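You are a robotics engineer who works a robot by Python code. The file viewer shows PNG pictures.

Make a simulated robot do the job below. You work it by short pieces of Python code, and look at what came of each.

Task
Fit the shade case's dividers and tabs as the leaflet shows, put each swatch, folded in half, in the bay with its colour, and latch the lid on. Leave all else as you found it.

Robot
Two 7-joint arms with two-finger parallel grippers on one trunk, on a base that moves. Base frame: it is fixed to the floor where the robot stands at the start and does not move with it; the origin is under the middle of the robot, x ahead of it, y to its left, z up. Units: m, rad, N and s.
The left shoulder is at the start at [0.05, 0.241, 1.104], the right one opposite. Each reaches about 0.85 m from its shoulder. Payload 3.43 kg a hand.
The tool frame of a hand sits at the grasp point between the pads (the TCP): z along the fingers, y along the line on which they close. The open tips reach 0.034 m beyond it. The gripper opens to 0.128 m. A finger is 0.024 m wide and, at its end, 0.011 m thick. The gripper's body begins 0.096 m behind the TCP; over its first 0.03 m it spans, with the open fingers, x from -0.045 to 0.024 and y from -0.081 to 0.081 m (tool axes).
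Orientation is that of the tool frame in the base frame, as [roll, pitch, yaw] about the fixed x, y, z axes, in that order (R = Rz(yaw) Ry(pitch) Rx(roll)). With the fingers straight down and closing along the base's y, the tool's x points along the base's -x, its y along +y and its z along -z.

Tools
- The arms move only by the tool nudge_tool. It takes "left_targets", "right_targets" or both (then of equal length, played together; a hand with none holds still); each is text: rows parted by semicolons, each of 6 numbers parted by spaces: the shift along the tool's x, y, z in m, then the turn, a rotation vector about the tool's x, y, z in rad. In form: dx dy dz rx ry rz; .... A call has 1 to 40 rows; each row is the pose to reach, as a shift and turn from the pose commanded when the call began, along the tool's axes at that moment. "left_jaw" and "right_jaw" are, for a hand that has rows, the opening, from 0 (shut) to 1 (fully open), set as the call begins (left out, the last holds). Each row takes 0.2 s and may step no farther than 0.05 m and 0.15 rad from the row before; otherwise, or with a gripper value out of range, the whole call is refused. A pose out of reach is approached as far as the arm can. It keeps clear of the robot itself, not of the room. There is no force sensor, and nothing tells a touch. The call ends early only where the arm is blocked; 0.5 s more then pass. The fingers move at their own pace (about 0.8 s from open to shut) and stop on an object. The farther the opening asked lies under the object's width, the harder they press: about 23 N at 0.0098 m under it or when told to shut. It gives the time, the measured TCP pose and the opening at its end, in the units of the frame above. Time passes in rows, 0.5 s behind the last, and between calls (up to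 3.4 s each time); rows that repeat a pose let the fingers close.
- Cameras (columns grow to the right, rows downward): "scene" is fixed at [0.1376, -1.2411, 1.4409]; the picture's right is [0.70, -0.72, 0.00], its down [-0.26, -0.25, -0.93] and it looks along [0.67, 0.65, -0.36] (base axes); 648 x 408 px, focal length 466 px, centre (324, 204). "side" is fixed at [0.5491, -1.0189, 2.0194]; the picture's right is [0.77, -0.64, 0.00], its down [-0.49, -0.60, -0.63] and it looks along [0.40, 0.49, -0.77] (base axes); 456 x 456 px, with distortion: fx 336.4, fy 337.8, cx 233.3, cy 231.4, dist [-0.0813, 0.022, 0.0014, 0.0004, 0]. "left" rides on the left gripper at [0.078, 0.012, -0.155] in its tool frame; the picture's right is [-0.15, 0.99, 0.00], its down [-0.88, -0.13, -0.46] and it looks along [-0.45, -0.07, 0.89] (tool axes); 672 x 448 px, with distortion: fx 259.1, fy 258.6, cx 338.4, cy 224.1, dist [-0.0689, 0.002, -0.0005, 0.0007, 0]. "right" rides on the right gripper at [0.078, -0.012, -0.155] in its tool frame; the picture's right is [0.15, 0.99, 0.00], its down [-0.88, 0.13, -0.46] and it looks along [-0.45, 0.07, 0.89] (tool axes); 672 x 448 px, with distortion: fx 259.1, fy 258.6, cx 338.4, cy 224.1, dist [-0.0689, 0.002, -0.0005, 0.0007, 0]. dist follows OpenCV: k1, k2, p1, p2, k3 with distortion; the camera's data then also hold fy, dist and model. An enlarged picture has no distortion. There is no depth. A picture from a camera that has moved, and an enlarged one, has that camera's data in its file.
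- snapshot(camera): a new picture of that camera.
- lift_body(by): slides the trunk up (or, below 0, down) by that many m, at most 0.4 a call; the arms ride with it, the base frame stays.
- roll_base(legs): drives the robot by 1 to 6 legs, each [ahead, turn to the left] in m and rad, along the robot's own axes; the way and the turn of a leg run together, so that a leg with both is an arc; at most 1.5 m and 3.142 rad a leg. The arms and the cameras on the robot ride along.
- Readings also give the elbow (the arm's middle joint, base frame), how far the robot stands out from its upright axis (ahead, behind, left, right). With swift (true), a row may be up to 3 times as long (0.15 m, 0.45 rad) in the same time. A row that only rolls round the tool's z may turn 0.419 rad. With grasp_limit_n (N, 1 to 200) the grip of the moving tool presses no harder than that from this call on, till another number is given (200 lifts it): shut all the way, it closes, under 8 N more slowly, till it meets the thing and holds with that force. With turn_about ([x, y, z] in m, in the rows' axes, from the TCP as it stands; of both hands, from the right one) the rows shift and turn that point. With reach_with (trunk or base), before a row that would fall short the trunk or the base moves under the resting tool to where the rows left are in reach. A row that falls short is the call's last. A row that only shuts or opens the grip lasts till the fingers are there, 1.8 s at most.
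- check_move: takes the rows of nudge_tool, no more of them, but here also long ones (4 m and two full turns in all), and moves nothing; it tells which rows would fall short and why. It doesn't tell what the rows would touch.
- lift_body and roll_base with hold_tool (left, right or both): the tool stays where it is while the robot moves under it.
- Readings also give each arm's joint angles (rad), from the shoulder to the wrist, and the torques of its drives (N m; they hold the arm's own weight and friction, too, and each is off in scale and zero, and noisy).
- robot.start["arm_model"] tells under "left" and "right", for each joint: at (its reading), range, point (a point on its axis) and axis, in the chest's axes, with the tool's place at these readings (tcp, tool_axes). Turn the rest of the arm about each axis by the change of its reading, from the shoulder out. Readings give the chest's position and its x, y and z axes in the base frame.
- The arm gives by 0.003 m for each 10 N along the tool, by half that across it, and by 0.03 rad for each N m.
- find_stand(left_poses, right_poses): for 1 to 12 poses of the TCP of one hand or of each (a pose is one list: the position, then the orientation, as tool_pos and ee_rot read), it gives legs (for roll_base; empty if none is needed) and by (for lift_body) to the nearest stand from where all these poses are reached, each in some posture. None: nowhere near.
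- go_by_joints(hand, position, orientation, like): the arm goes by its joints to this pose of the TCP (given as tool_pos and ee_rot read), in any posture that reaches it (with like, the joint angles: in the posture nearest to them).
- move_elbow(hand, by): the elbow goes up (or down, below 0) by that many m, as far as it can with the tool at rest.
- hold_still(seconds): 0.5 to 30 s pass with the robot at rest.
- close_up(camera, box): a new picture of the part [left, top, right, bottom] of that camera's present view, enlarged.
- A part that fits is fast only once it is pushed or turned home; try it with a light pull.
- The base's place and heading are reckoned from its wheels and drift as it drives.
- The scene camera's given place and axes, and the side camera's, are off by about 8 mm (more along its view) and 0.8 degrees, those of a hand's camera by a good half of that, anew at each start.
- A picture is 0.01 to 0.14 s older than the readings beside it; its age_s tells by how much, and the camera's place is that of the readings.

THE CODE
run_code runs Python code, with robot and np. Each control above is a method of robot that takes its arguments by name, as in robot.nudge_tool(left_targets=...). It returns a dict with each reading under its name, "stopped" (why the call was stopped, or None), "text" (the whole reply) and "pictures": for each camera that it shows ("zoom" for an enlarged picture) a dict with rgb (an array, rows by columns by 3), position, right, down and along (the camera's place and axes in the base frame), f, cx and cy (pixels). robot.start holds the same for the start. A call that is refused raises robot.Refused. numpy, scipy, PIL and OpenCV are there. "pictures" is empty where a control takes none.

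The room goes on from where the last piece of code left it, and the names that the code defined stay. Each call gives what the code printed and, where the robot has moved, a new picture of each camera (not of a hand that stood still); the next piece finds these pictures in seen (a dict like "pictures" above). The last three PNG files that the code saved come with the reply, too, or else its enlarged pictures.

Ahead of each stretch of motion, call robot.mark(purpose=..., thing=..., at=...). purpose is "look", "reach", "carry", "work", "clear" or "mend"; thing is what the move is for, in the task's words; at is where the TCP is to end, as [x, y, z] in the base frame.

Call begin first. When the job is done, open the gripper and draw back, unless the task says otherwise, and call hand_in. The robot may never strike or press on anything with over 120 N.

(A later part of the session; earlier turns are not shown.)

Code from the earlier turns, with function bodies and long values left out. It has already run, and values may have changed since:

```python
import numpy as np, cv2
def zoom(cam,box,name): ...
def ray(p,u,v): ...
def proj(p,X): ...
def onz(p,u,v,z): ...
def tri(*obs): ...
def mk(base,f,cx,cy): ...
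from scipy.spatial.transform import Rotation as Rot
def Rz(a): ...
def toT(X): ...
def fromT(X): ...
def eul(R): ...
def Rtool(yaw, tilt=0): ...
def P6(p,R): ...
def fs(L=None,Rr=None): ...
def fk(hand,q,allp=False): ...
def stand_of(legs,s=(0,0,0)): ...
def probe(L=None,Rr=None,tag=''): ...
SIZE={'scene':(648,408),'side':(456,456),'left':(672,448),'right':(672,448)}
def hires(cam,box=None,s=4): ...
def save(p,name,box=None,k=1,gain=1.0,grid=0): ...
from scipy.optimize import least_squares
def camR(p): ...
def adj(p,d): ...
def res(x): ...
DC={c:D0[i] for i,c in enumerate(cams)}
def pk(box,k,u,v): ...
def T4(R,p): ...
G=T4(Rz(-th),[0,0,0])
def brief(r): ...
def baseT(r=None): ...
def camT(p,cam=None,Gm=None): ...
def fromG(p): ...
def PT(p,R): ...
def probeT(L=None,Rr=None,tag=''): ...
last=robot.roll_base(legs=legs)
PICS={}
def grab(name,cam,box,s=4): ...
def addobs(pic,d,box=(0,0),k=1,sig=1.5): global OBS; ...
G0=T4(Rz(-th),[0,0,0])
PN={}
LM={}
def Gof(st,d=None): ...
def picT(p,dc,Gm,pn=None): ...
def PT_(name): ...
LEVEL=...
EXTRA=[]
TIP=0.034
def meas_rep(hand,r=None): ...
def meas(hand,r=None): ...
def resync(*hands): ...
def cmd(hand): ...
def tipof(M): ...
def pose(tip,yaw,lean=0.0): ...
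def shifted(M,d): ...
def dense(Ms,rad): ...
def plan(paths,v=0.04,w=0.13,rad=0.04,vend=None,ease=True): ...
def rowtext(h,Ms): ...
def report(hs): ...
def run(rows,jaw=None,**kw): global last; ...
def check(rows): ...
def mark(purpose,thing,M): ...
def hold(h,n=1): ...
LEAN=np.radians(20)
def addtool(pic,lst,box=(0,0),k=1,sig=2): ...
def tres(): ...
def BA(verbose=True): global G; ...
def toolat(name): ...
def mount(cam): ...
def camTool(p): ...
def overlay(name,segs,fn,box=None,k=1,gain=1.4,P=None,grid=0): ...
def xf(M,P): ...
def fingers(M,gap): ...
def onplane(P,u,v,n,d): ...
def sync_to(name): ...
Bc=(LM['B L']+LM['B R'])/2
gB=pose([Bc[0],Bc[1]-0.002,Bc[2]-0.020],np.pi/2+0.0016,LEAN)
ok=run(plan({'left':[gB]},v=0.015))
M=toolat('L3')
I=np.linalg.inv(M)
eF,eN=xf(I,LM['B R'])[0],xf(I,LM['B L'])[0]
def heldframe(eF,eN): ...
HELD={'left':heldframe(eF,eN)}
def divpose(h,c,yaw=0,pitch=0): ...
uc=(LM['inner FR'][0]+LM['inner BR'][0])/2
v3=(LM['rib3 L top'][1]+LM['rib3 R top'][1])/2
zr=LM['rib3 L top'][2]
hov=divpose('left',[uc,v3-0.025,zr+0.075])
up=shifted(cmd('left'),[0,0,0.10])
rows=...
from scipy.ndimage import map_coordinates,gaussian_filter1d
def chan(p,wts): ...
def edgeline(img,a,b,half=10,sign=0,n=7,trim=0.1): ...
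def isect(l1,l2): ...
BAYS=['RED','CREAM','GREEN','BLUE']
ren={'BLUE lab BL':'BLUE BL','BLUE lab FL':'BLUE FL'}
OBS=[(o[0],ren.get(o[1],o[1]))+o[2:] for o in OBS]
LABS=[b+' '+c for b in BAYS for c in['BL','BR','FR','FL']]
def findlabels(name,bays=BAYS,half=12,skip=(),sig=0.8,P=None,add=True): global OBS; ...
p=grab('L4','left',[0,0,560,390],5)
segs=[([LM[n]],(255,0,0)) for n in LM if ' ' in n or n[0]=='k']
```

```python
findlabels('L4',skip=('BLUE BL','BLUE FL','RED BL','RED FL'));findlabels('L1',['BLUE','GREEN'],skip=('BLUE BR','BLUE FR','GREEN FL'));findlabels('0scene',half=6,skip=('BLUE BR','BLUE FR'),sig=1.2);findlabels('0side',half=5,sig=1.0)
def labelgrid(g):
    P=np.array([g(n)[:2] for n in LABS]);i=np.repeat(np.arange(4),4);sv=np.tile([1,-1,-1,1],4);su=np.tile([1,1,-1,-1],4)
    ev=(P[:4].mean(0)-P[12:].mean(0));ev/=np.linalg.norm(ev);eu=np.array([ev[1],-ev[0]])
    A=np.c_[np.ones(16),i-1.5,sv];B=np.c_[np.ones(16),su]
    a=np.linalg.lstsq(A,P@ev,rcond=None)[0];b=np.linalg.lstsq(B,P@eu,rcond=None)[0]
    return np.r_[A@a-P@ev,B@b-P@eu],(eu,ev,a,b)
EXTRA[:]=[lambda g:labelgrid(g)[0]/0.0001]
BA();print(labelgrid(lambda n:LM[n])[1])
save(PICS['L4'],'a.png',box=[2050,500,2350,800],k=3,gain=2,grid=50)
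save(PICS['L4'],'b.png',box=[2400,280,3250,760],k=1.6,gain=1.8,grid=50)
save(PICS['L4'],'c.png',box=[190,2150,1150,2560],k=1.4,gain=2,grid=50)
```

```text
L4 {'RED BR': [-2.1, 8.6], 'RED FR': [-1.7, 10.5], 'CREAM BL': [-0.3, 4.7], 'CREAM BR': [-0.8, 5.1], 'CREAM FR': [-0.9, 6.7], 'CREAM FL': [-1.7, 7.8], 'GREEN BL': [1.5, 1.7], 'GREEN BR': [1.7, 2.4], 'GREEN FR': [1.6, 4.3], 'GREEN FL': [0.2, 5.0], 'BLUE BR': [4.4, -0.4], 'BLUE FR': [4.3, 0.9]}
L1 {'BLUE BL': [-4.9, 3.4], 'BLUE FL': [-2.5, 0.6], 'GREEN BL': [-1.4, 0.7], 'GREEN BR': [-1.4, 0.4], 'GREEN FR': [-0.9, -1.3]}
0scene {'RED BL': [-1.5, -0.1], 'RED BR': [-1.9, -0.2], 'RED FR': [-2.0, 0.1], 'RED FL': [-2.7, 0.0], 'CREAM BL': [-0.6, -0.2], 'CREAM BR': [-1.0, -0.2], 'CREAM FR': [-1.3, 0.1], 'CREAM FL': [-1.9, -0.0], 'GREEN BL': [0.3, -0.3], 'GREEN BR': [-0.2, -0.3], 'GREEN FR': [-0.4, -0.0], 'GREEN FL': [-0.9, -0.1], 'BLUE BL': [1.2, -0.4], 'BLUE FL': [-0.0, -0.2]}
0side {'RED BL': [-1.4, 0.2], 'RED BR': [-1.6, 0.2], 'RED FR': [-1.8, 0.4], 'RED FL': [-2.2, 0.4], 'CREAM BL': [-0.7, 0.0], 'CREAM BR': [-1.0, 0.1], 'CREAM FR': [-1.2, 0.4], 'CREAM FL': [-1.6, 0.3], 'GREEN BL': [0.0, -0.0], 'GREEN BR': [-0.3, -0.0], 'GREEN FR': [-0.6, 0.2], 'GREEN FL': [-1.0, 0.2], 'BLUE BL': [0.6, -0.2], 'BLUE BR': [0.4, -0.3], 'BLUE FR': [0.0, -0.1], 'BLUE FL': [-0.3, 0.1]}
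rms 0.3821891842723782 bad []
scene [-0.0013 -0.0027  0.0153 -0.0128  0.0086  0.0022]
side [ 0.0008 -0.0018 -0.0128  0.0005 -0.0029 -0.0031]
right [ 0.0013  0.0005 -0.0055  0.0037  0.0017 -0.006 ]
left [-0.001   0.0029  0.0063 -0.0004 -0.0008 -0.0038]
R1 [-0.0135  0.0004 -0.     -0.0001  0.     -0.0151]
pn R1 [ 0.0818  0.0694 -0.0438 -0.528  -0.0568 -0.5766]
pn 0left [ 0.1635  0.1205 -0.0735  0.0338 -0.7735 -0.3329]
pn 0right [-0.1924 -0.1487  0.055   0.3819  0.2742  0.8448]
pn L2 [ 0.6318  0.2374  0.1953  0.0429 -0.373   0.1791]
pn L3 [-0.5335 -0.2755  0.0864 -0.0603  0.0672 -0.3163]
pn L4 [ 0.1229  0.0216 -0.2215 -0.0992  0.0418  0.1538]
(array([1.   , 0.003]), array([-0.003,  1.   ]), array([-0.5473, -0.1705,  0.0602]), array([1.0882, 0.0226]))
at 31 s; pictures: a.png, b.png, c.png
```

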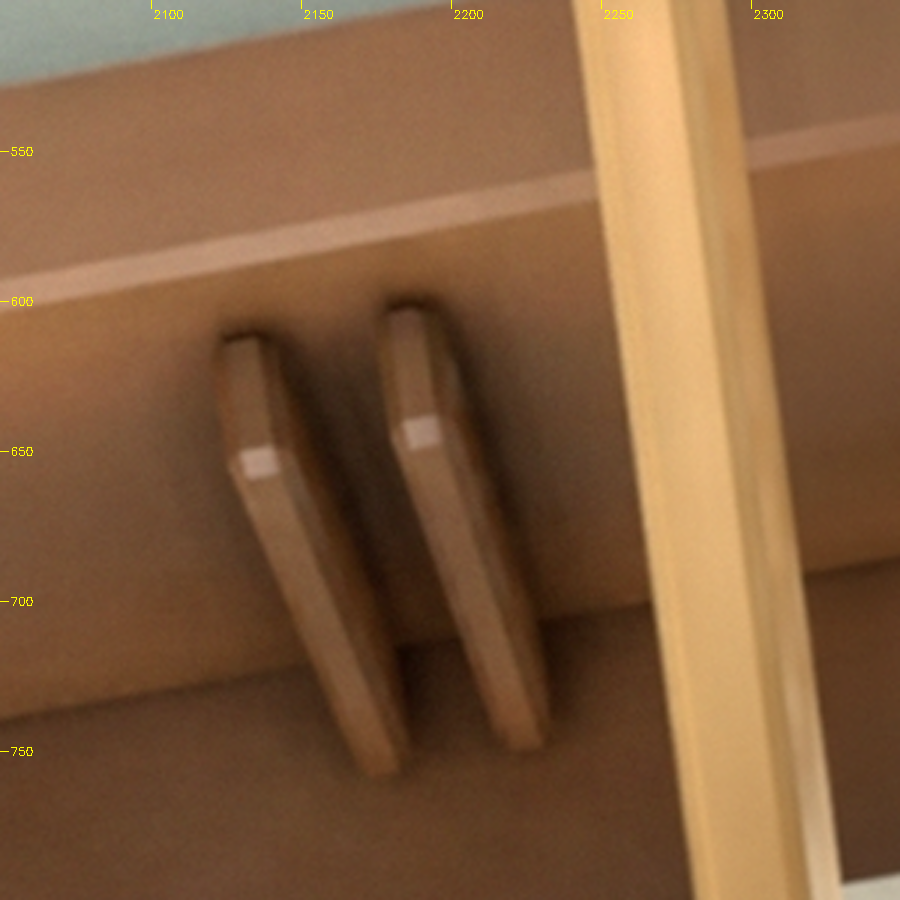

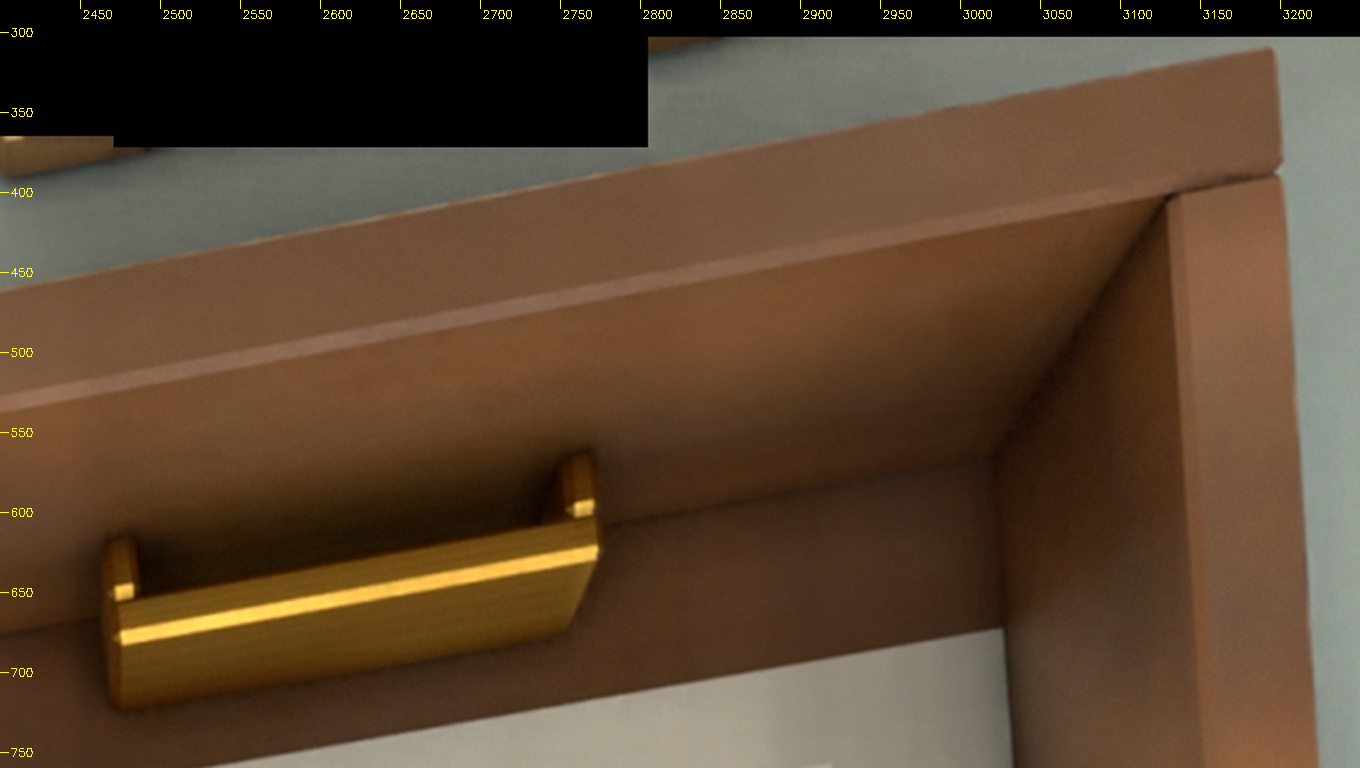

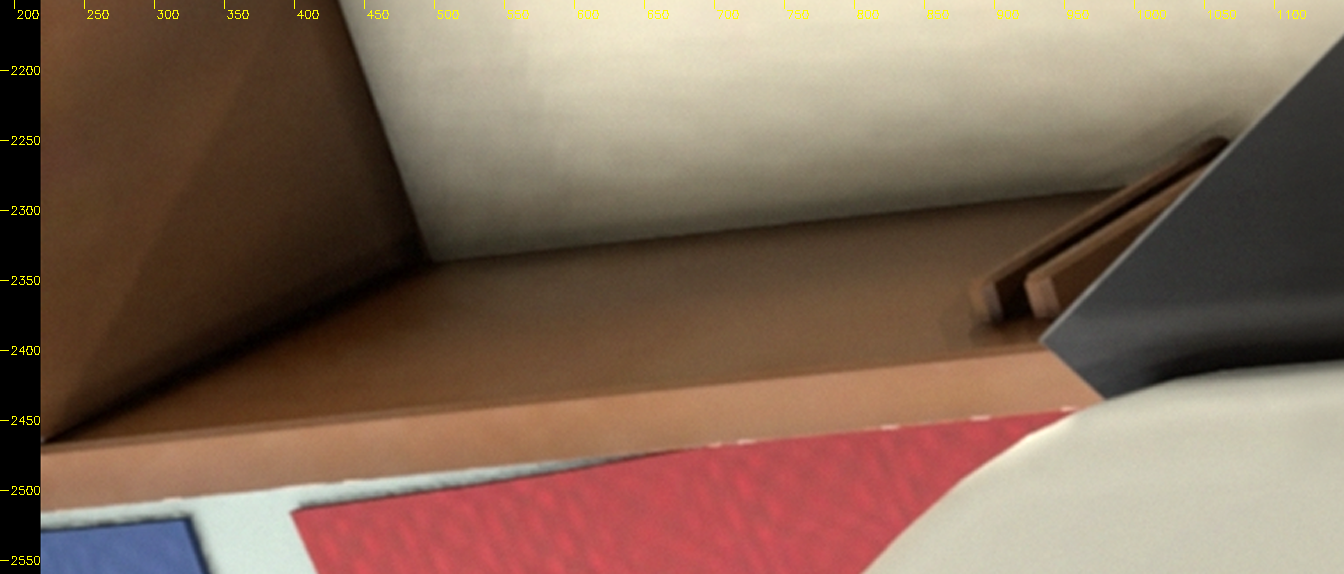

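```python
def caseK():
    eu,ev,a,b=labelgrid(lambda n:LM[n])[1];z=np.mean([LM[n][2] for n in LABS])
    R=np.array([[eu[0],ev[0],0],[eu[1],ev[1],0],[0,0,1]]);return T4(R,R@[b[0],a[0],z]),-a[1]
K,PITCH=caseK();IK_=np.linalg.inv(K);print(K,PITCH)
def inframe(P,M):
    I=np.linalg.inv(M);q=dict(P);q['position']=I[:3,:3]@P['position']+I[:3,3]
    for k in('right','down','along'): q[k]=I[:3,:3]@P[k]
    return q
PK=inframe(PT_('L4'),K)
for n in['rib3 L top','rib3 R top','rib3 L bot','inner BR','inner FR','outer BR','kFL','kBL','kFR','blue hold TL','blue hold TR','tBR']: print(n,xf(IK_,LM[n])[0])
A_=lambda u,v:pk([2050,500],3,u,v);B_=lambda u,v:pk([2400,280],1.6,u,v);C_=lambda u,v:pk([190,2150],1.4,u,v)
for nm,uv in [('rib L bot',A_(380,775)),('rib R bot',A_(525,748)),('back floor',A_(0,717)),('back floor',A_(900,555)),('BR floor',B_(997,455)),('right floor',B_(1013,760)),('right floor',pk([0,0],.45,1402,836)),('FL floor',C_(435,262)),('front floor',C_(1120,188)),('left floor',C_(341,0))]: print(nm,onz(PK,*uv,-0.0005))
ub=onz(PK,*A_(450,638),-0.0005)[0];ur=onz(PK,*A_(380,775),-0.0005)[0]
for nm,uv in [('rib L wall',A_(243,335)),('rib R wall',A_(407,305)),('chamfer low',A_(0,308)),('chamfer low',A_(900,140)),('post L',B_(120,537)),('post R',B_(578,452))]: print(nm,onplane(PK,*uv,[1,0,0],ub))
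for nm,uv in [('rib L',A_(259,463)),('rib R',A_(422,432)),('front rib L',C_(985,290)),('front rib R',C_(1042,283)),('rib L edges',A_(220,380)),('',A_(280,380)),('',A_(382,350)),('',A_(447,350))]: print(nm,onz(PK,*uv,0.0355))
q=adj(camTool(PICS['L4']),DC['left']);QD=inframe(q,HELD['left'])
for uv in[A_(573,0),A_(672,0),A_(697,899),A_(808,899)]: print('div top edge',onz(QD,*uv,0))
for uv in[A_(722,0),A_(842,899)]: print('div bottom edge',onz(QD,*uv,-0.038))
print(toolat('L4'),tipof(toolat('L4')),tipof(cmd('left')))
print('divider in K',IK_@toolat('L4')@HELD['left'])
```

```text
[[ 1.     -0.003   0.      1.0898]
 [ 0.003   1.      0.     -0.544 ]
 [ 0.      0.      1.      0.8324]
 [ 0.      0.      0.      1.    ]] 0.17049150107078104
rib3 L top [ 0.0501 -0.1652  0.0364]
rib3 R top [ 0.0504 -0.175   0.0362]
rib3 L bot [ 0.0479 -0.1663  0.0002]
inner BR [ 0.0549 -0.3384  0.0429]
inner FR [-0.2614 -0.3392  0.0429]
outer BR [ 0.0664 -0.3493  0.0427]
kFL [-0.2716  0.3475  0.0431]
kBL [0.065  0.3457 0.0426]
kFR [-0.2705 -0.3514  0.0418]
blue hold TL [ 0.0434 -0.2263  0.0175]
blue hold TR [ 0.0451 -0.2841  0.0151]
tBR [ 0.3249 -0.5998 -0.0129]
rib L bot [ 0.0475 -0.1648 -0.0005]
rib R bot [ 0.0476 -0.1751 -0.0005]
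back floor [ 0.0556 -0.1389 -0.0005]
back floor [ 0.0555 -0.2028 -0.0005]
BR floor [ 0.0552 -0.3396 -0.0005]
right floor [ 0.0193 -0.3387 -0.0005]
right floor [-0.2162 -0.3384 -0.0005]
FL floor [-0.2618  0.3382 -0.0005]
front floor [-0.2621  0.1982 -0.0005]
left floor [-0.2086  0.3384 -0.0005]
rib L wall [ 0.0554 -0.1654  0.0357]
rib R wall [ 0.0554 -0.1755  0.0357]
chamfer low [ 0.0554 -0.1523  0.0422]
chamfer low [ 0.0554 -0.2061  0.0421]
post L [ 0.0554 -0.2286  0.0155]
post R [ 0.0554 -0.2837  0.0157]
rib L [ 0.0484 -0.1651  0.0355]
rib R [ 0.0484 -0.1752  0.0355]
front rib L [-0.2563  0.1766  0.0355]
front rib R [-0.2561  0.1665  0.0355]
rib L edges [ 0.0534 -0.1636  0.0355]
 [ 0.0527 -0.1672  0.0355]
 [ 0.0533 -0.1736  0.0355]
 [ 0.0527 -0.1775  0.0355]
div top edge [0.1241 0.0026 0.    ]
div top edge [ 0.1234 -0.0015  0.    ]
div top edge [0.0883 0.0025 0.    ]
div top edge [ 0.0876 -0.0022  0.    ]
div bottom edge [ 0.1477 -0.0023 -0.038 ]
div bottom edge [ 0.1043 -0.0024 -0.038 ]
[[ 0.9412 -0.0053  0.3378  0.9784]
 [-0.0031 -1.     -0.0071 -0.7382]
 [ 0.3378  0.0056 -0.9412  0.9549]
 [ 0.      0.      0.      1.    ]] [ 0.9899 -0.7384  0.9229] [ 0.99   -0.7386  0.9241]
divider in K [[ 1.      0.0083  0.0009 -0.1024]
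 [-0.0083  0.9999  0.0056 -0.194 ]
 [-0.0008 -0.0056  1.      0.1101]
 [ 0.      0.      0.      1.    ]]
at 31 s; pictures: none, as the robot has not moved
```

```python
UC=-0.1033;DH=0.0384
def slotpose(h,slot,zb,du=0,dv=0,yaw=0,pitch=0,roll=0):
    """zb: height of the divider's bottom above the labels"""
    return K@T4(Rot.from_euler('xyz',[roll,pitch,yaw]).as_matrix(),[UC+du,(2-slot)*PITCH+dv,zb+DH])@np.linalg.inv(HELD[h])
def locate(name,pts=None,bays=BAYS,skip=(),half=12):
    """pose of one hand picture from the label corners (and extra picks); the rest stays fixed"""
    p=PICS[name];PN.pop(name,None)
    f=findlabels(name,bays,half=half,skip=skip,add=False)
    X=[LM[n] for n in f];uv=[f[n] for n in f];sg=[0.8]*len(f)
    for Xk,q_,s_ in (pts or []): X.append(xf(K,Xk)[0]);uv.append(q_);sg.append(s_)
    X=np.array(X);uv=np.array(uv);sg=np.array(sg);lite={k:v for k,v in p.items() if k not in('rgb','state')}
    fn=lambda x:np.r_[((proj(picT(lite,DC[p['cam']],Gof(p['stand']),x),X)-uv)/sg[:,None]).ravel(),x/[.001,.001,.001,.002,.002,.003]]
    s=least_squares(fn,np.zeros(6),loss='soft_l1',x_scale=0.001);PN[name]=s.x
    print('pn',1000*s.x,'rms',np.sqrt(np.mean(s.fun[:-6]**2)),len(f));addobs(name,f,sig=0.8)
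def divstate(name,slot):
    h=PICS[name]['cam'];D=np.linalg.inv(K)@toolat(name)@HELD[h];v0=(2-slot)*PITCH
    for nm,x in(('far',0.157),('near',-0.157)):
        b=xf(D,[x,0,-DH])[0];print(nm,'bottom: du %.1f dv %.1f z %.1f mm'%(1000*(b[0]-UC-x),1000*(b[1]-v0),1000*b[2]))
    print('rpy mrad',1000*eul(D[:3,:3]));return D
sync_to('L4')
mark('carry','divider',slotpose('left',3,0))
run(plan({'left':[slotpose('left',3,0.056),slotpose('left',3,0.046)]},v=[0.015,0.006],rad=0.008))
p=grab('L5','left',[0,0,540,190],5);locate('L5',skip=('RED BL','RED FL'));D=divstate('L5',3)
save(p,'a.png',k=0.45,gain=1.4,grid=200)
```

```text
rows 6 t 32.6 stopped None ["left joints allow a turn about the tool's z of: [2.269, -3.665]"]
left tip [ 0.9901 -0.7158  0.8968] err [ 0.9985 -1.1247 -0.4123] rot [ 5.1339 -2.5972  0.2935] gap 0.004 
   q [1.765, 2.068, -1.489, 1.522, -1.454, 1.552, -0.703] elbow [ 0.6958 -0.9264  1.0816] 
   tq [-2.51, -3.23, 5.68, -0.13, 0.32, -0.67, -0.03]
L5 (1448, 3555, 3)
L5 {'RED BR': [11.2, -2.7], 'RED FR': [10.7, -3.7], 'CREAM BL': [10.6, -2.3], 'CREAM BR': [7.7, -1.6], 'CREAM FR': [7.8, -2.8], 'CREAM FL': [10.1, -2.9], 'GREEN BL': [7.3, -1.5], 'GREEN BR': [5.4, -1.1], 'GREEN FR': [5.1, -2.0], 'GREEN FL': [6.7, -2.3], 'BLUE BL': [5.0, -0.9], 'BLUE BR': [3.8, -0.7], 'BLUE FR': [3.3, -0.7], 'BLUE FL': [4.1, -1.5]}
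pn [-0.3571  0.711   0.8106  1.2852  0.2043  0.905 ] rms 0.23195067056643576 14
far bottom: du 0.3 dv 0.1 z 47.1 mm
near bottom: du 0.3 dv -0.1 z 46.8 mm
rpy mrad [ 5.6702 -0.9555  0.7775]
at 33 s; pictures: scene, left, side, a.png
```

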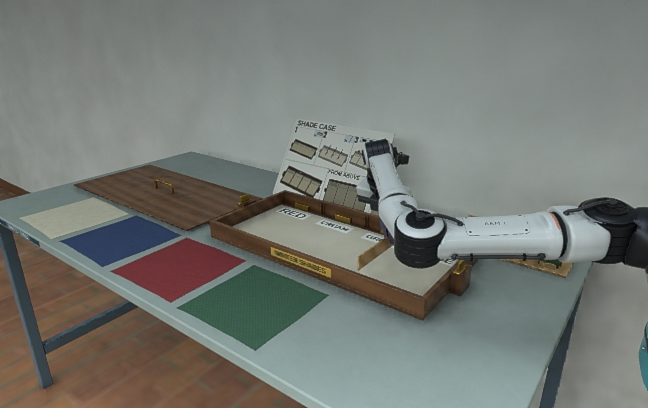

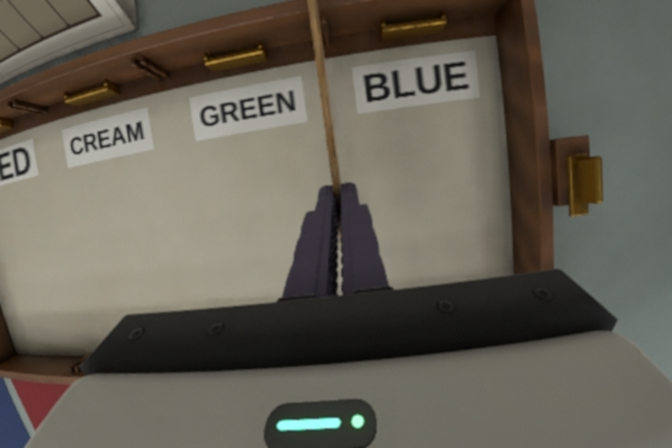

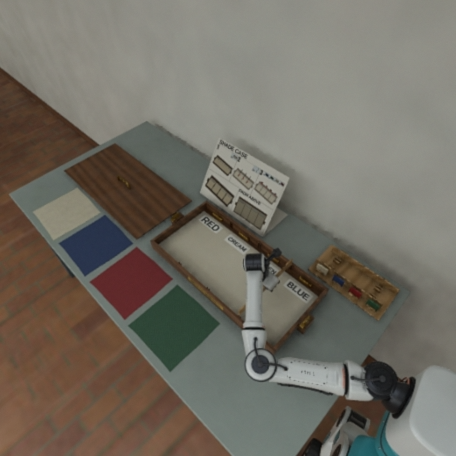

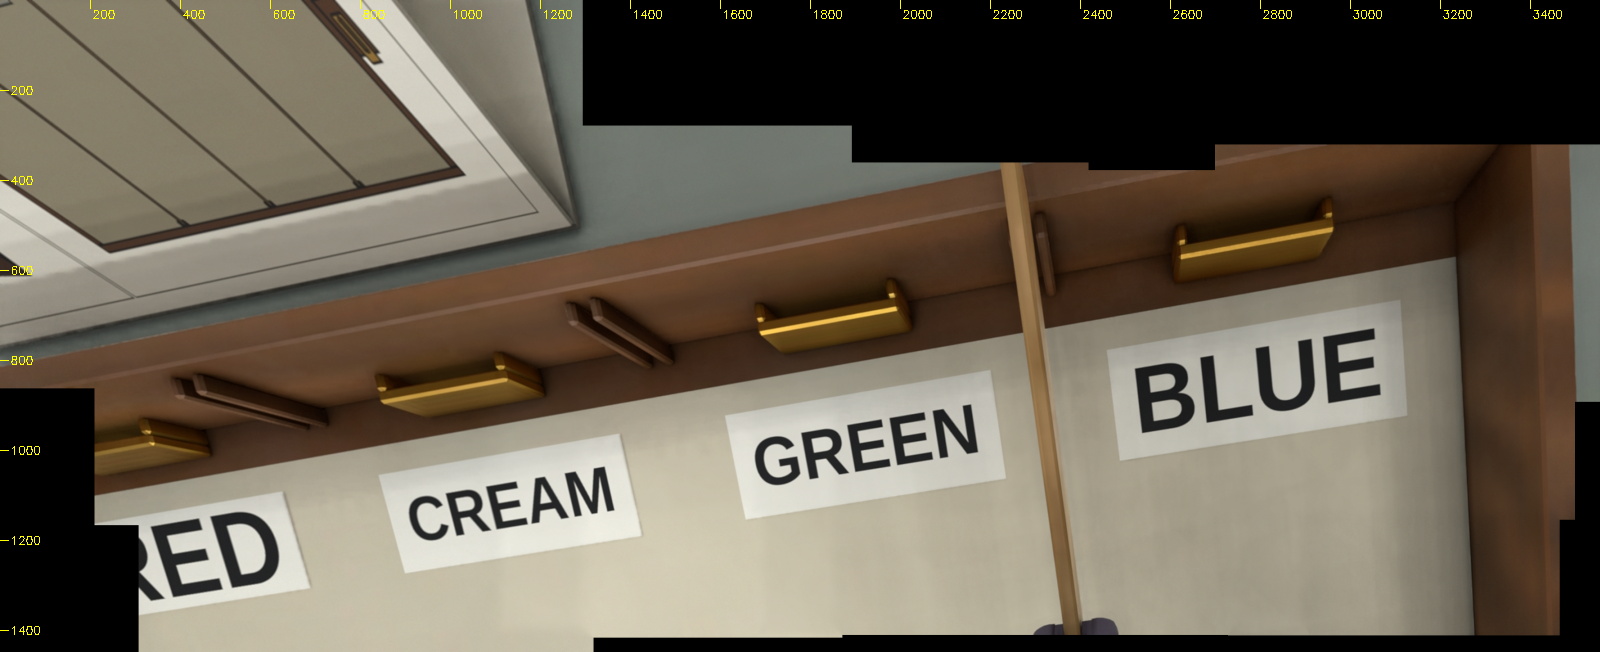

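```python
def divsegs(D,col=(0,255,0)):
    Dw=K@D;return [(xf(Dw,[[.157,y,0],[.157,y,-DH],[-.157,y,-DH],[-.157,y,0],[.157,y,0]]),col) for y in(-.0025,)]
def zoomat(name,cam,X,s=6):
    base=robot.start['pictures'][cam];base=dict(base);base['cam']=cam
    uv=proj(picT(base,DC[cam],G0),X)[0];W,H=SIZE[cam]
    z=robot.close_up(camera=cam,box=[float(uv[0]-W/s/2),float(uv[1]-H/s/2),float(uv[0]+W/s/2),float(uv[1]+H/s/2)])['pictures']['zoom']
    z['cam']=cam;z['stand']='S0';z['cx']-=0.5;z['cy']-=0.5;PICS[name]=z;return z
def casesegs():
    return [(xf(K,[[.0554,.339,.043],[.0554,-.339,.043],[-.262,-.339,.043],[-.262,.339,.043],[.0554,.339,.043]]),(255,255,0))]
Xn=xf(K,[-0.24,-PITCH,0.05])[0]
zoomat('z1','scene',Xn);zoomat('z2','side',Xn)
overlay('z1',divsegs(D)+casesegs(),'a.png',k=1.8,gain=1.6);overlay('z2',divsegs(D)+casesegs(),'b.png',k=1.8,gain=1.6);
```

```text
at 33 s; pictures: a.png, b.png
```

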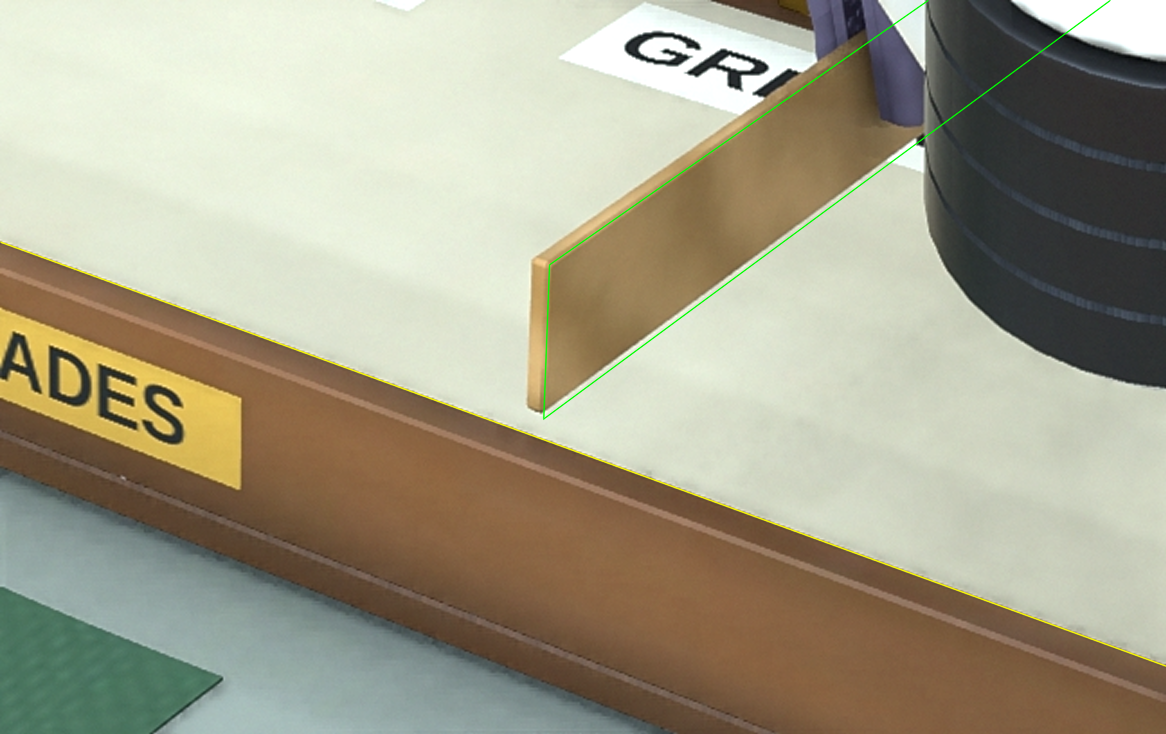

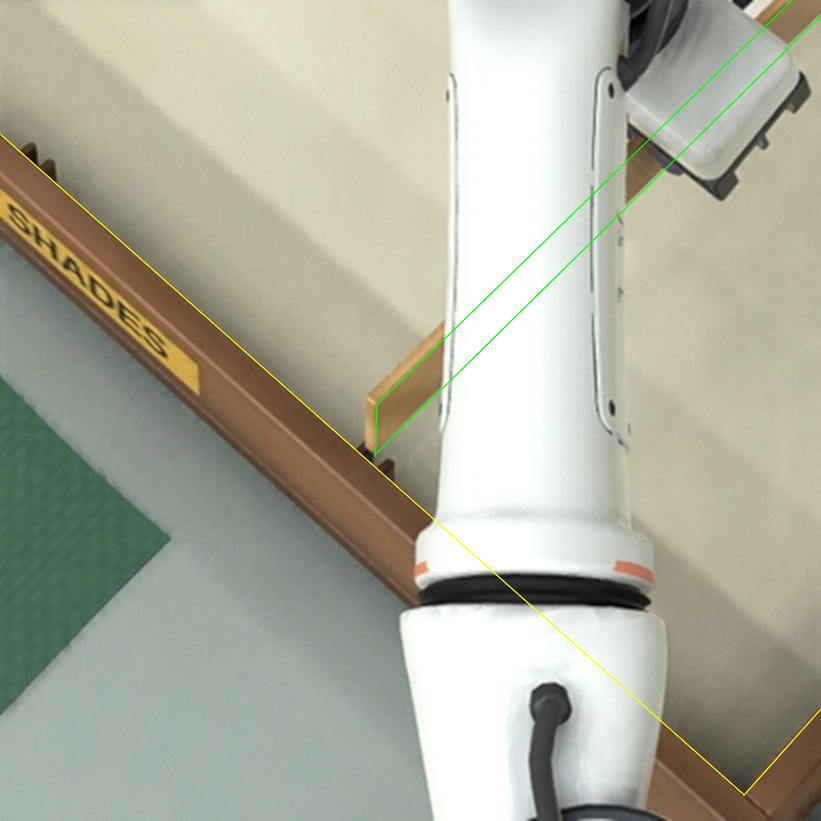

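```python
DH=0.0365
run(plan({'left':[shifted(cmd('left'),[-0.0002,0,-0.024])]},v=0.005))
p=grab('L6','left',[0,0,560,170],5);locate('L6',skip=('RED BL','RED FL'));D=divstate('L6',3)
save(p,'c.png',box=[1900,300,2900,1300],k=0.9,gain=1.6)
zoomat('z1','scene',Xn);zoomat('z2','side',Xn)
overlay('z1',divsegs(D),'a.png',k=1.2,gain=1.6);overlay('z2',divsegs(D),'b.png',k=1.4,gain=1.6);
```

```text
rows 7 t 34.2 stopped None ["left joints allow a turn about the tool's z of: [2.269, -3.665]"]
left tip [ 0.9894 -0.716   0.8729] err [ 0.5639 -1.3471 -0.3123] rot [ 5.1312 -2.6026 -1.7064] gap 0.004 
   q [1.761, 2.084, -1.564, 1.531, -1.447, 1.475, -0.719] elbow [ 0.6886 -0.9255  1.0767] 
   tq [-2.57, -3.14, 6.04, -0.09, 0.3, -0.59, -0.03]
L6 (1337, 3685, 3)
L6 {'RED BR': [3.0, 1.9], 'CREAM BL': [6.1, 2.9], 'CREAM BR': [2.4, 3.9], 'CREAM FR': [2.4, 2.7], 'CREAM FL': [5.9, 1.8], 'GREEN BL': [1.3, 4.0], 'GREEN BR': [-1.8, 4.9], 'GREEN FR': [-1.9, 3.4], 'GREEN FL': [1.0, 3.0], 'BLUE BL': [-2.5, 4.8], 'BLUE BR': [-4.4, 5.4], 'BLUE FR': [-4.8, 4.4], 'BLUE FL': [-2.5, 3.8]}
pn [ 0.3866 -0.6145  0.7876  1.0324  0.6615  0.5561] rms 0.987558004596888 13
far bottom: du 0.1 dv 0.2 z 24.0 mm
near bottom: du 0.1 dv -0.0 z 23.5 mm
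rpy mrad [ 5.6657 -1.7629  0.6173]
at 34 s; pictures: scene, left, side, c.png, a.png, b.png
```

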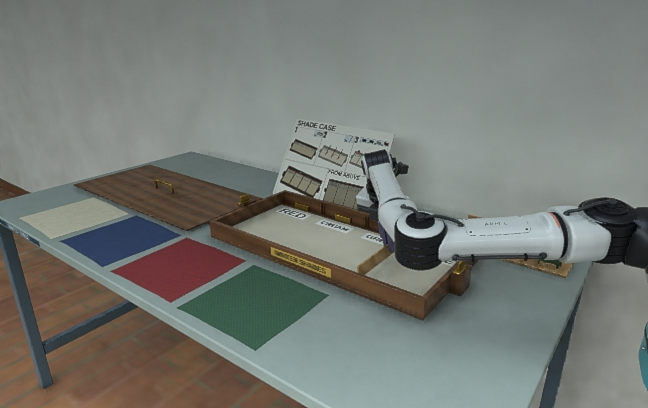

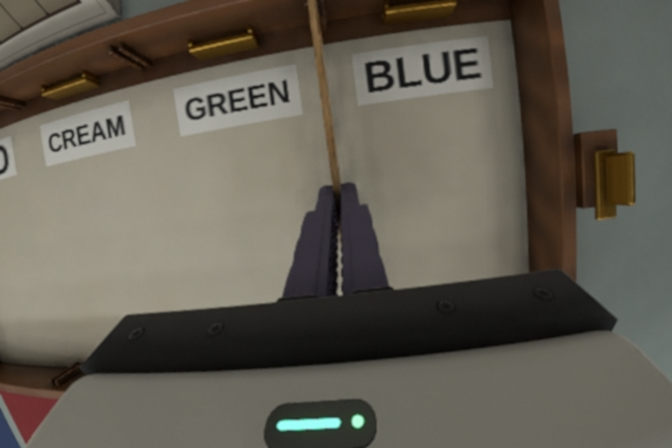

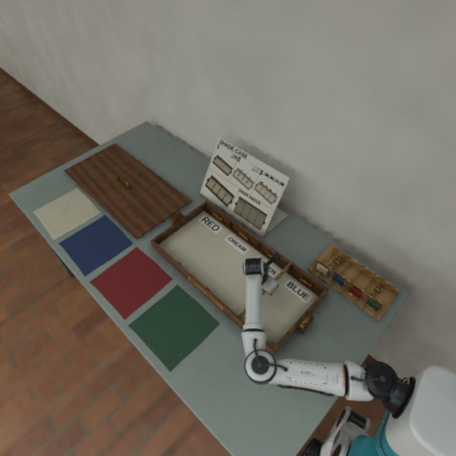

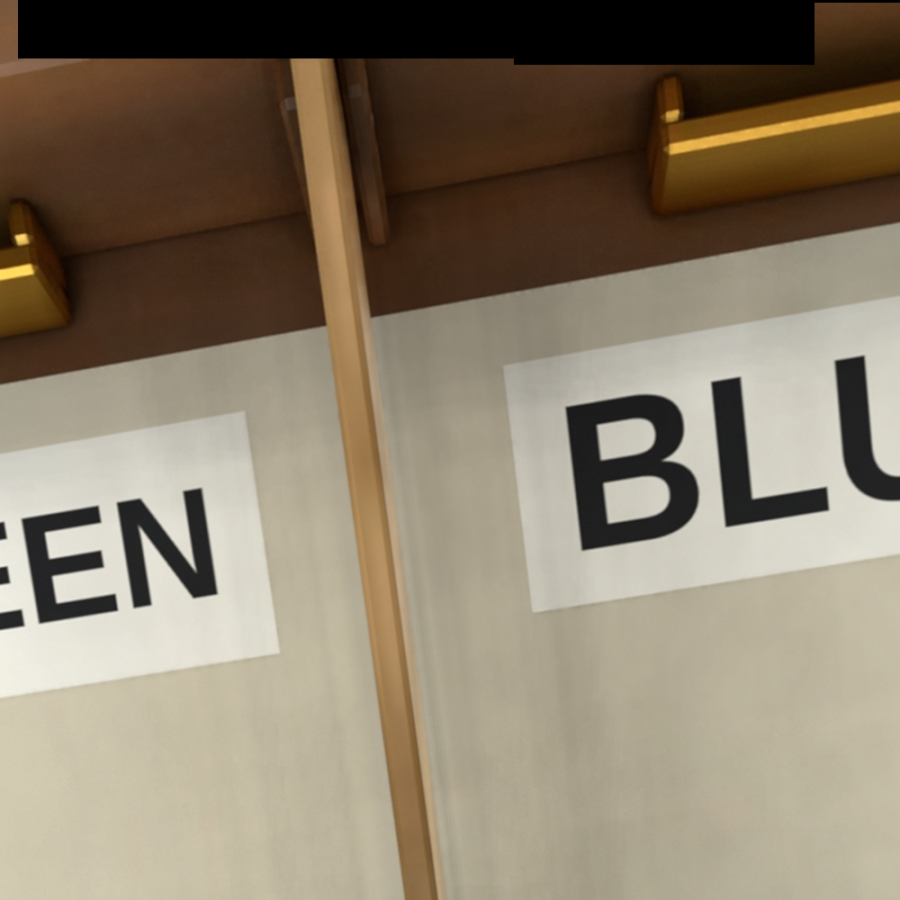

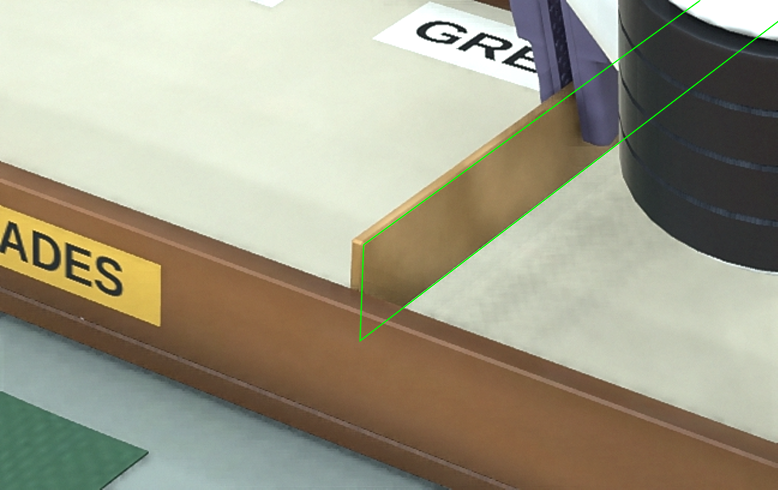

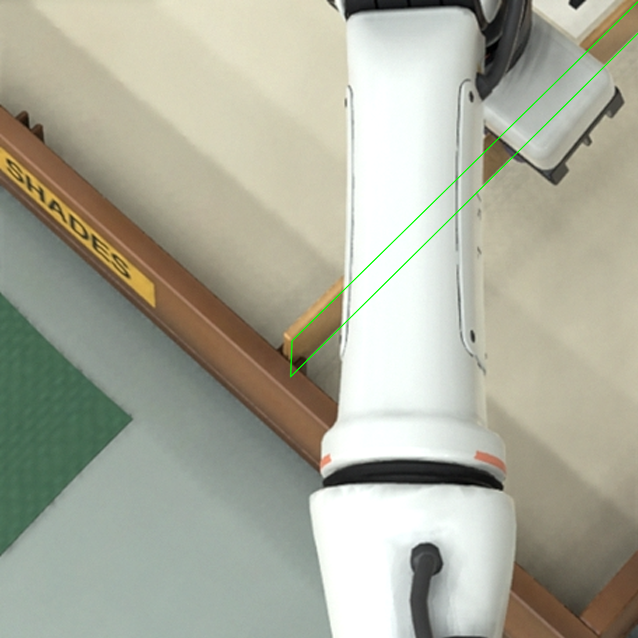

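```python
def force(h,r0,r1=None):
    """rough change of the force that the tool puts on things, table frame"""
    r1=r1 or last;P,R,ps,ax=fk(h,r1[h+'_joint angles'],True);P=P+TIP*R[:,2]
    J=np.cross(ax,P-ps);dt=np.array(r1[h+'_joint torques'])-np.array(r0[h+'_joint torques'])
    w=np.array([1,1,1,1,3,3,3.]);F=np.linalg.lstsq(J*w[:,None],dt*w,rcond=None)[0]
    Rb=G[:3,:3]@Rz(r1['robot x, y, heading'][2]);return np.round(Rb@F,1)
r0=last
mark('work','divider',shifted(cmd('left'),[0,0,-0.025]))
run(plan({'left':[shifted(cmd('left'),[0,0,-0.020]),shifted(cmd('left'),[0,0,-0.031])]},v=[0.008,0.004],rad=0))
print('F',force('left',r0))
p=grab('L7','left',[0,0,560,150],5);locate('L7',skip=('RED BL','RED FL','RED BR','RED FR'));D=divstate('L7',3)
save(p,'c.png',box=[1900,300,2900,1300],k=0.9,gain=1.6)
zoomat('z1','scene',Xn);zoomat('z2','side',xf(K,[-0.1,-PITCH,0.03])[0],4)
Dh=T4(np.eye(3),[UC,-PITCH,0.0357])
overlay('z1',divsegs(Dh),'a.png',k=1.2,gain=1.6);overlay('z2',[],'b.png',k=2,gain=1.6);
```

```text
rows 8 t 36.0 stopped None ["left joints allow a turn about the tool's z of: [2.269, -3.665]"]
left tip [ 0.9893 -0.7154  0.8496] err [ 0.344  -0.7163  7.3876] rot [ 5.1349 -5.5999 -0.6984] gap 0.004 
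   q [1.768, 2.091, -1.637, 1.527, -1.443, 1.407, -0.74] elbow [ 0.689  -0.9294  1.0745] 
   tq [-3.81, -2.57, 1.35, -0.94, -0.41, -0.41, -0.07]
F [  2.1   1.7 -12.8]
L7 (1224, 3685, 3)
L7 {'CREAM BL': [-4.6, 0.9], 'CREAM BR': [-4.2, 0.5], 'CREAM FR': [-3.1, 0.9], 'CREAM FL': [-3.8, 1.6], 'GREEN BL': [-3.1, -0.3], 'GREEN BR': [-2.3, -0.6], 'GREEN FR': [-1.1, -0.7], 'GREEN FL': [-2.8, 0.6], 'BLUE BL': [-1.0, -1.4], 'BLUE BR': [2.0, -2.7], 'BLUE FR': [1.9, -1.0], 'BLUE FL': [-0.6, -0.8]}
pn [ 0.1687 -0.0945 -0.5187  0.372   0.7177 -0.5171] rms 0.3204057984788677 12
far bottom: du 0.6 dv 0.5 z 1.3 mm
near bottom: du 0.6 dv 0.4 z -0.2 mm
rpy mrad [ 7.5707 -4.8173  0.3244]
at 36 s; pictures: scene, left, side, c.png, a.png, b.png
```

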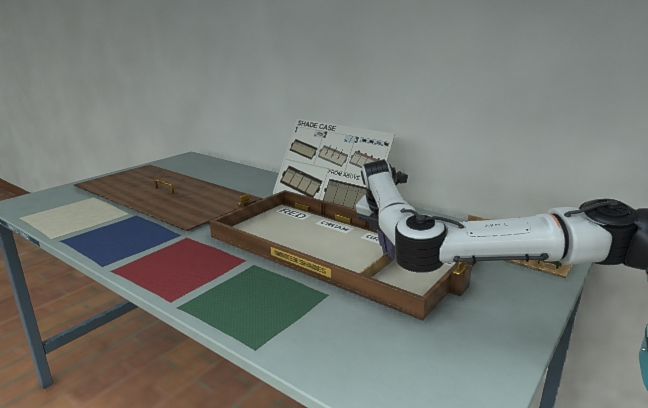

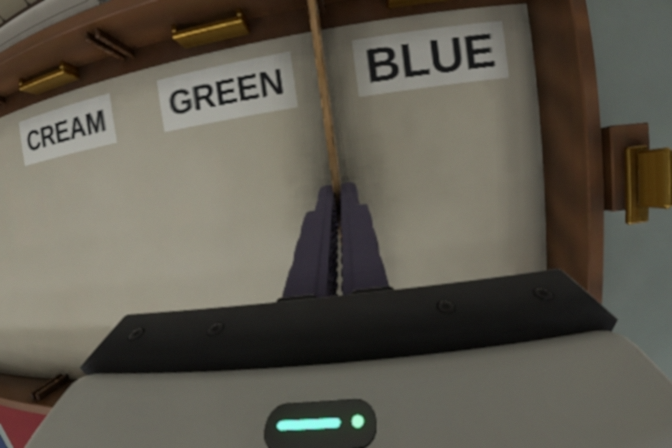

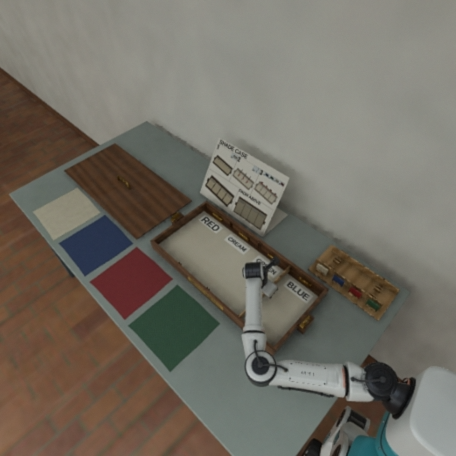

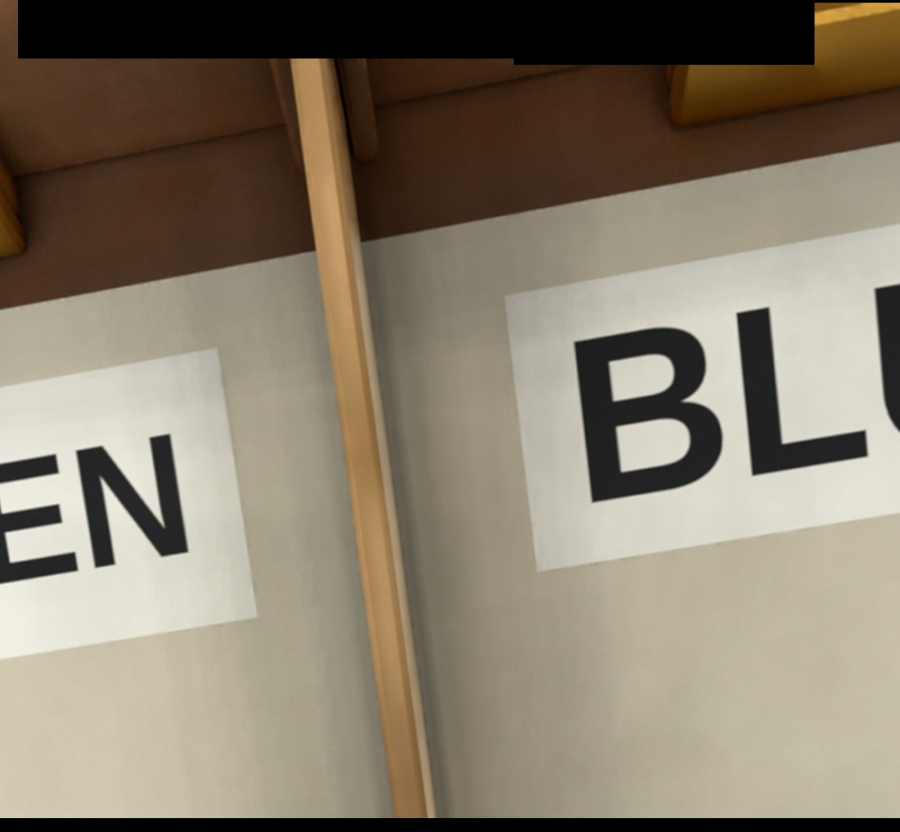

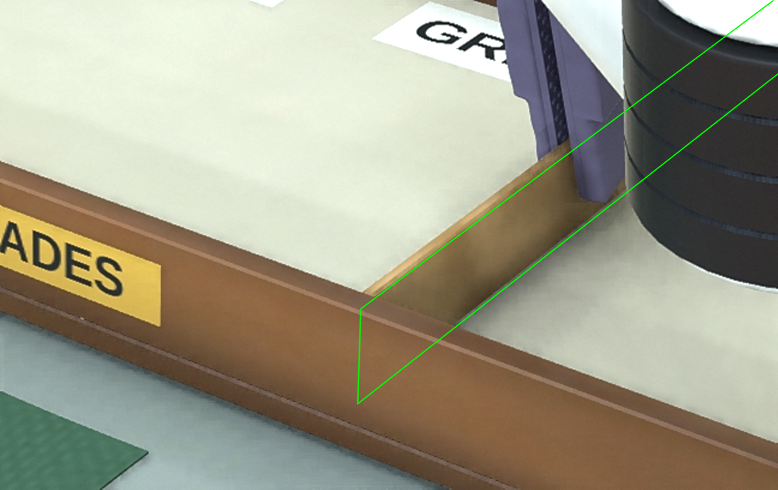

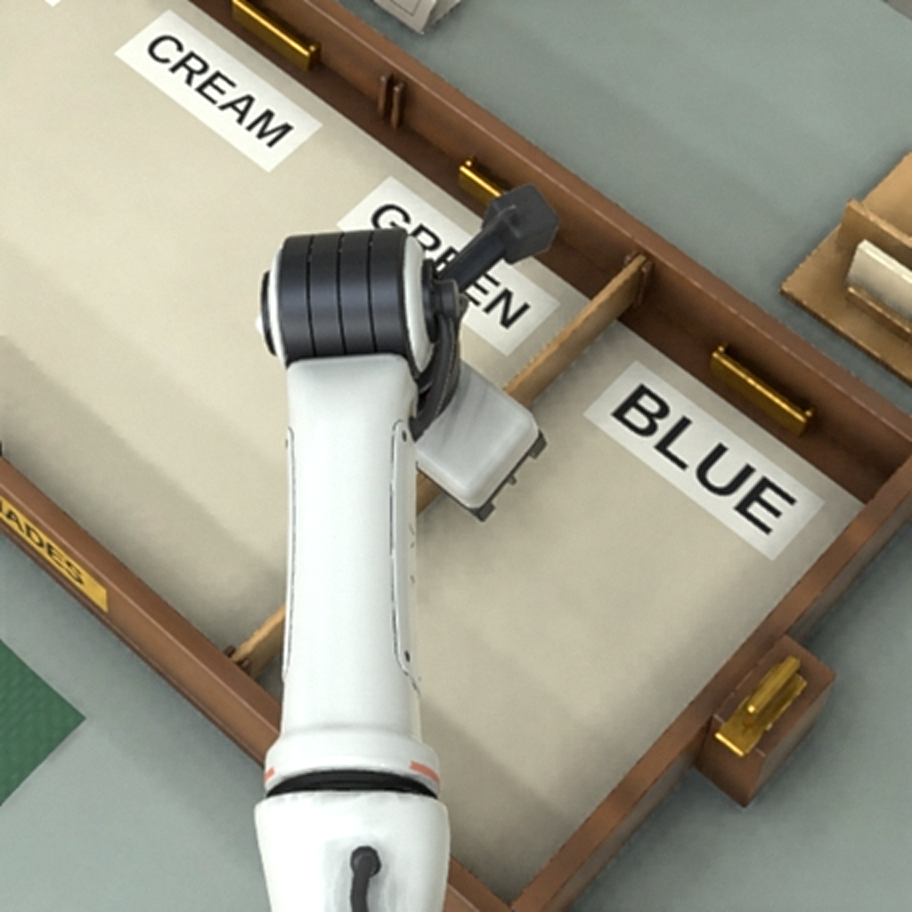

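```python
z0=tipof(meas('left'))[2]
mark('work','divider',shifted(cmd('left'),[0,0,0.011]))
run(plan({'left':[shifted(cmd('left'),[0,0,0.0115])]},v=0.006))
print('rose mm',1000*(tipof(meas('left'))[2]-z0),'F',force('left',r0))
p=grab('L8','left',[0,0,560,150],5);locate('L8',skip=('RED BL','RED FL','RED BR','RED FR'));D=divstate('L8',3)
zoomat('z1','scene',Xn);overlay('z1',divsegs(Dh),'a.png',k=1.2,gain=1.6);
```

```text
rows 2 t 36.8 stopped None ["left joints allow a turn about the tool's z of: [2.269, -3.665]"]
left tip [ 0.9896 -0.7154  0.8541] err [ 0.7667 -0.5695  0.3876] rot [ 1.3682 -0.605  -0.0672] gap 0.004 
   q [1.759, 2.087, -1.614, 1.527, -1.44, 1.428, -0.733] elbow [ 0.687  -0.9329  1.0718] 
   tq [-2.43, -3.79, 6.79, -0.52, -0.12, -1.16, 0.01]
rose mm 4.441477160153862 F [0.9 2.5 0.1]
L8 (1224, 3685, 3)
L8 {'CREAM BL': [13.1, 4.8], 'CREAM BR': [8.2, 5.9], 'CREAM FR': [8.0, 4.1], 'CREAM FL': [12.2, 3.1], 'GREEN BL': [6.8, 5.9], 'GREEN BR': [2.1, 7.3], 'GREEN FR': [2.5, 4.8], 'GREEN FL': [6.1, 4.4], 'BLUE BL': [1.0, 7.4], 'BLUE BR': [-2.1, 7.9], 'BLUE FR': [-2.3, 6.9], 'BLUE FL': [0.7, 5.4]}
pn [ 0.5446 -0.0466  0.9519  1.3727 -0.0388  0.5353] rms 0.2922662141962374 12
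far bottom: du -0.1 dv 0.5 z 4.4 mm
near bottom: du -0.1 dv 0.3 z 4.6 mm
rpy mrad [2.1861 0.4927 0.4359]
at 37 s; pictures: scene, left, side, a.png
```

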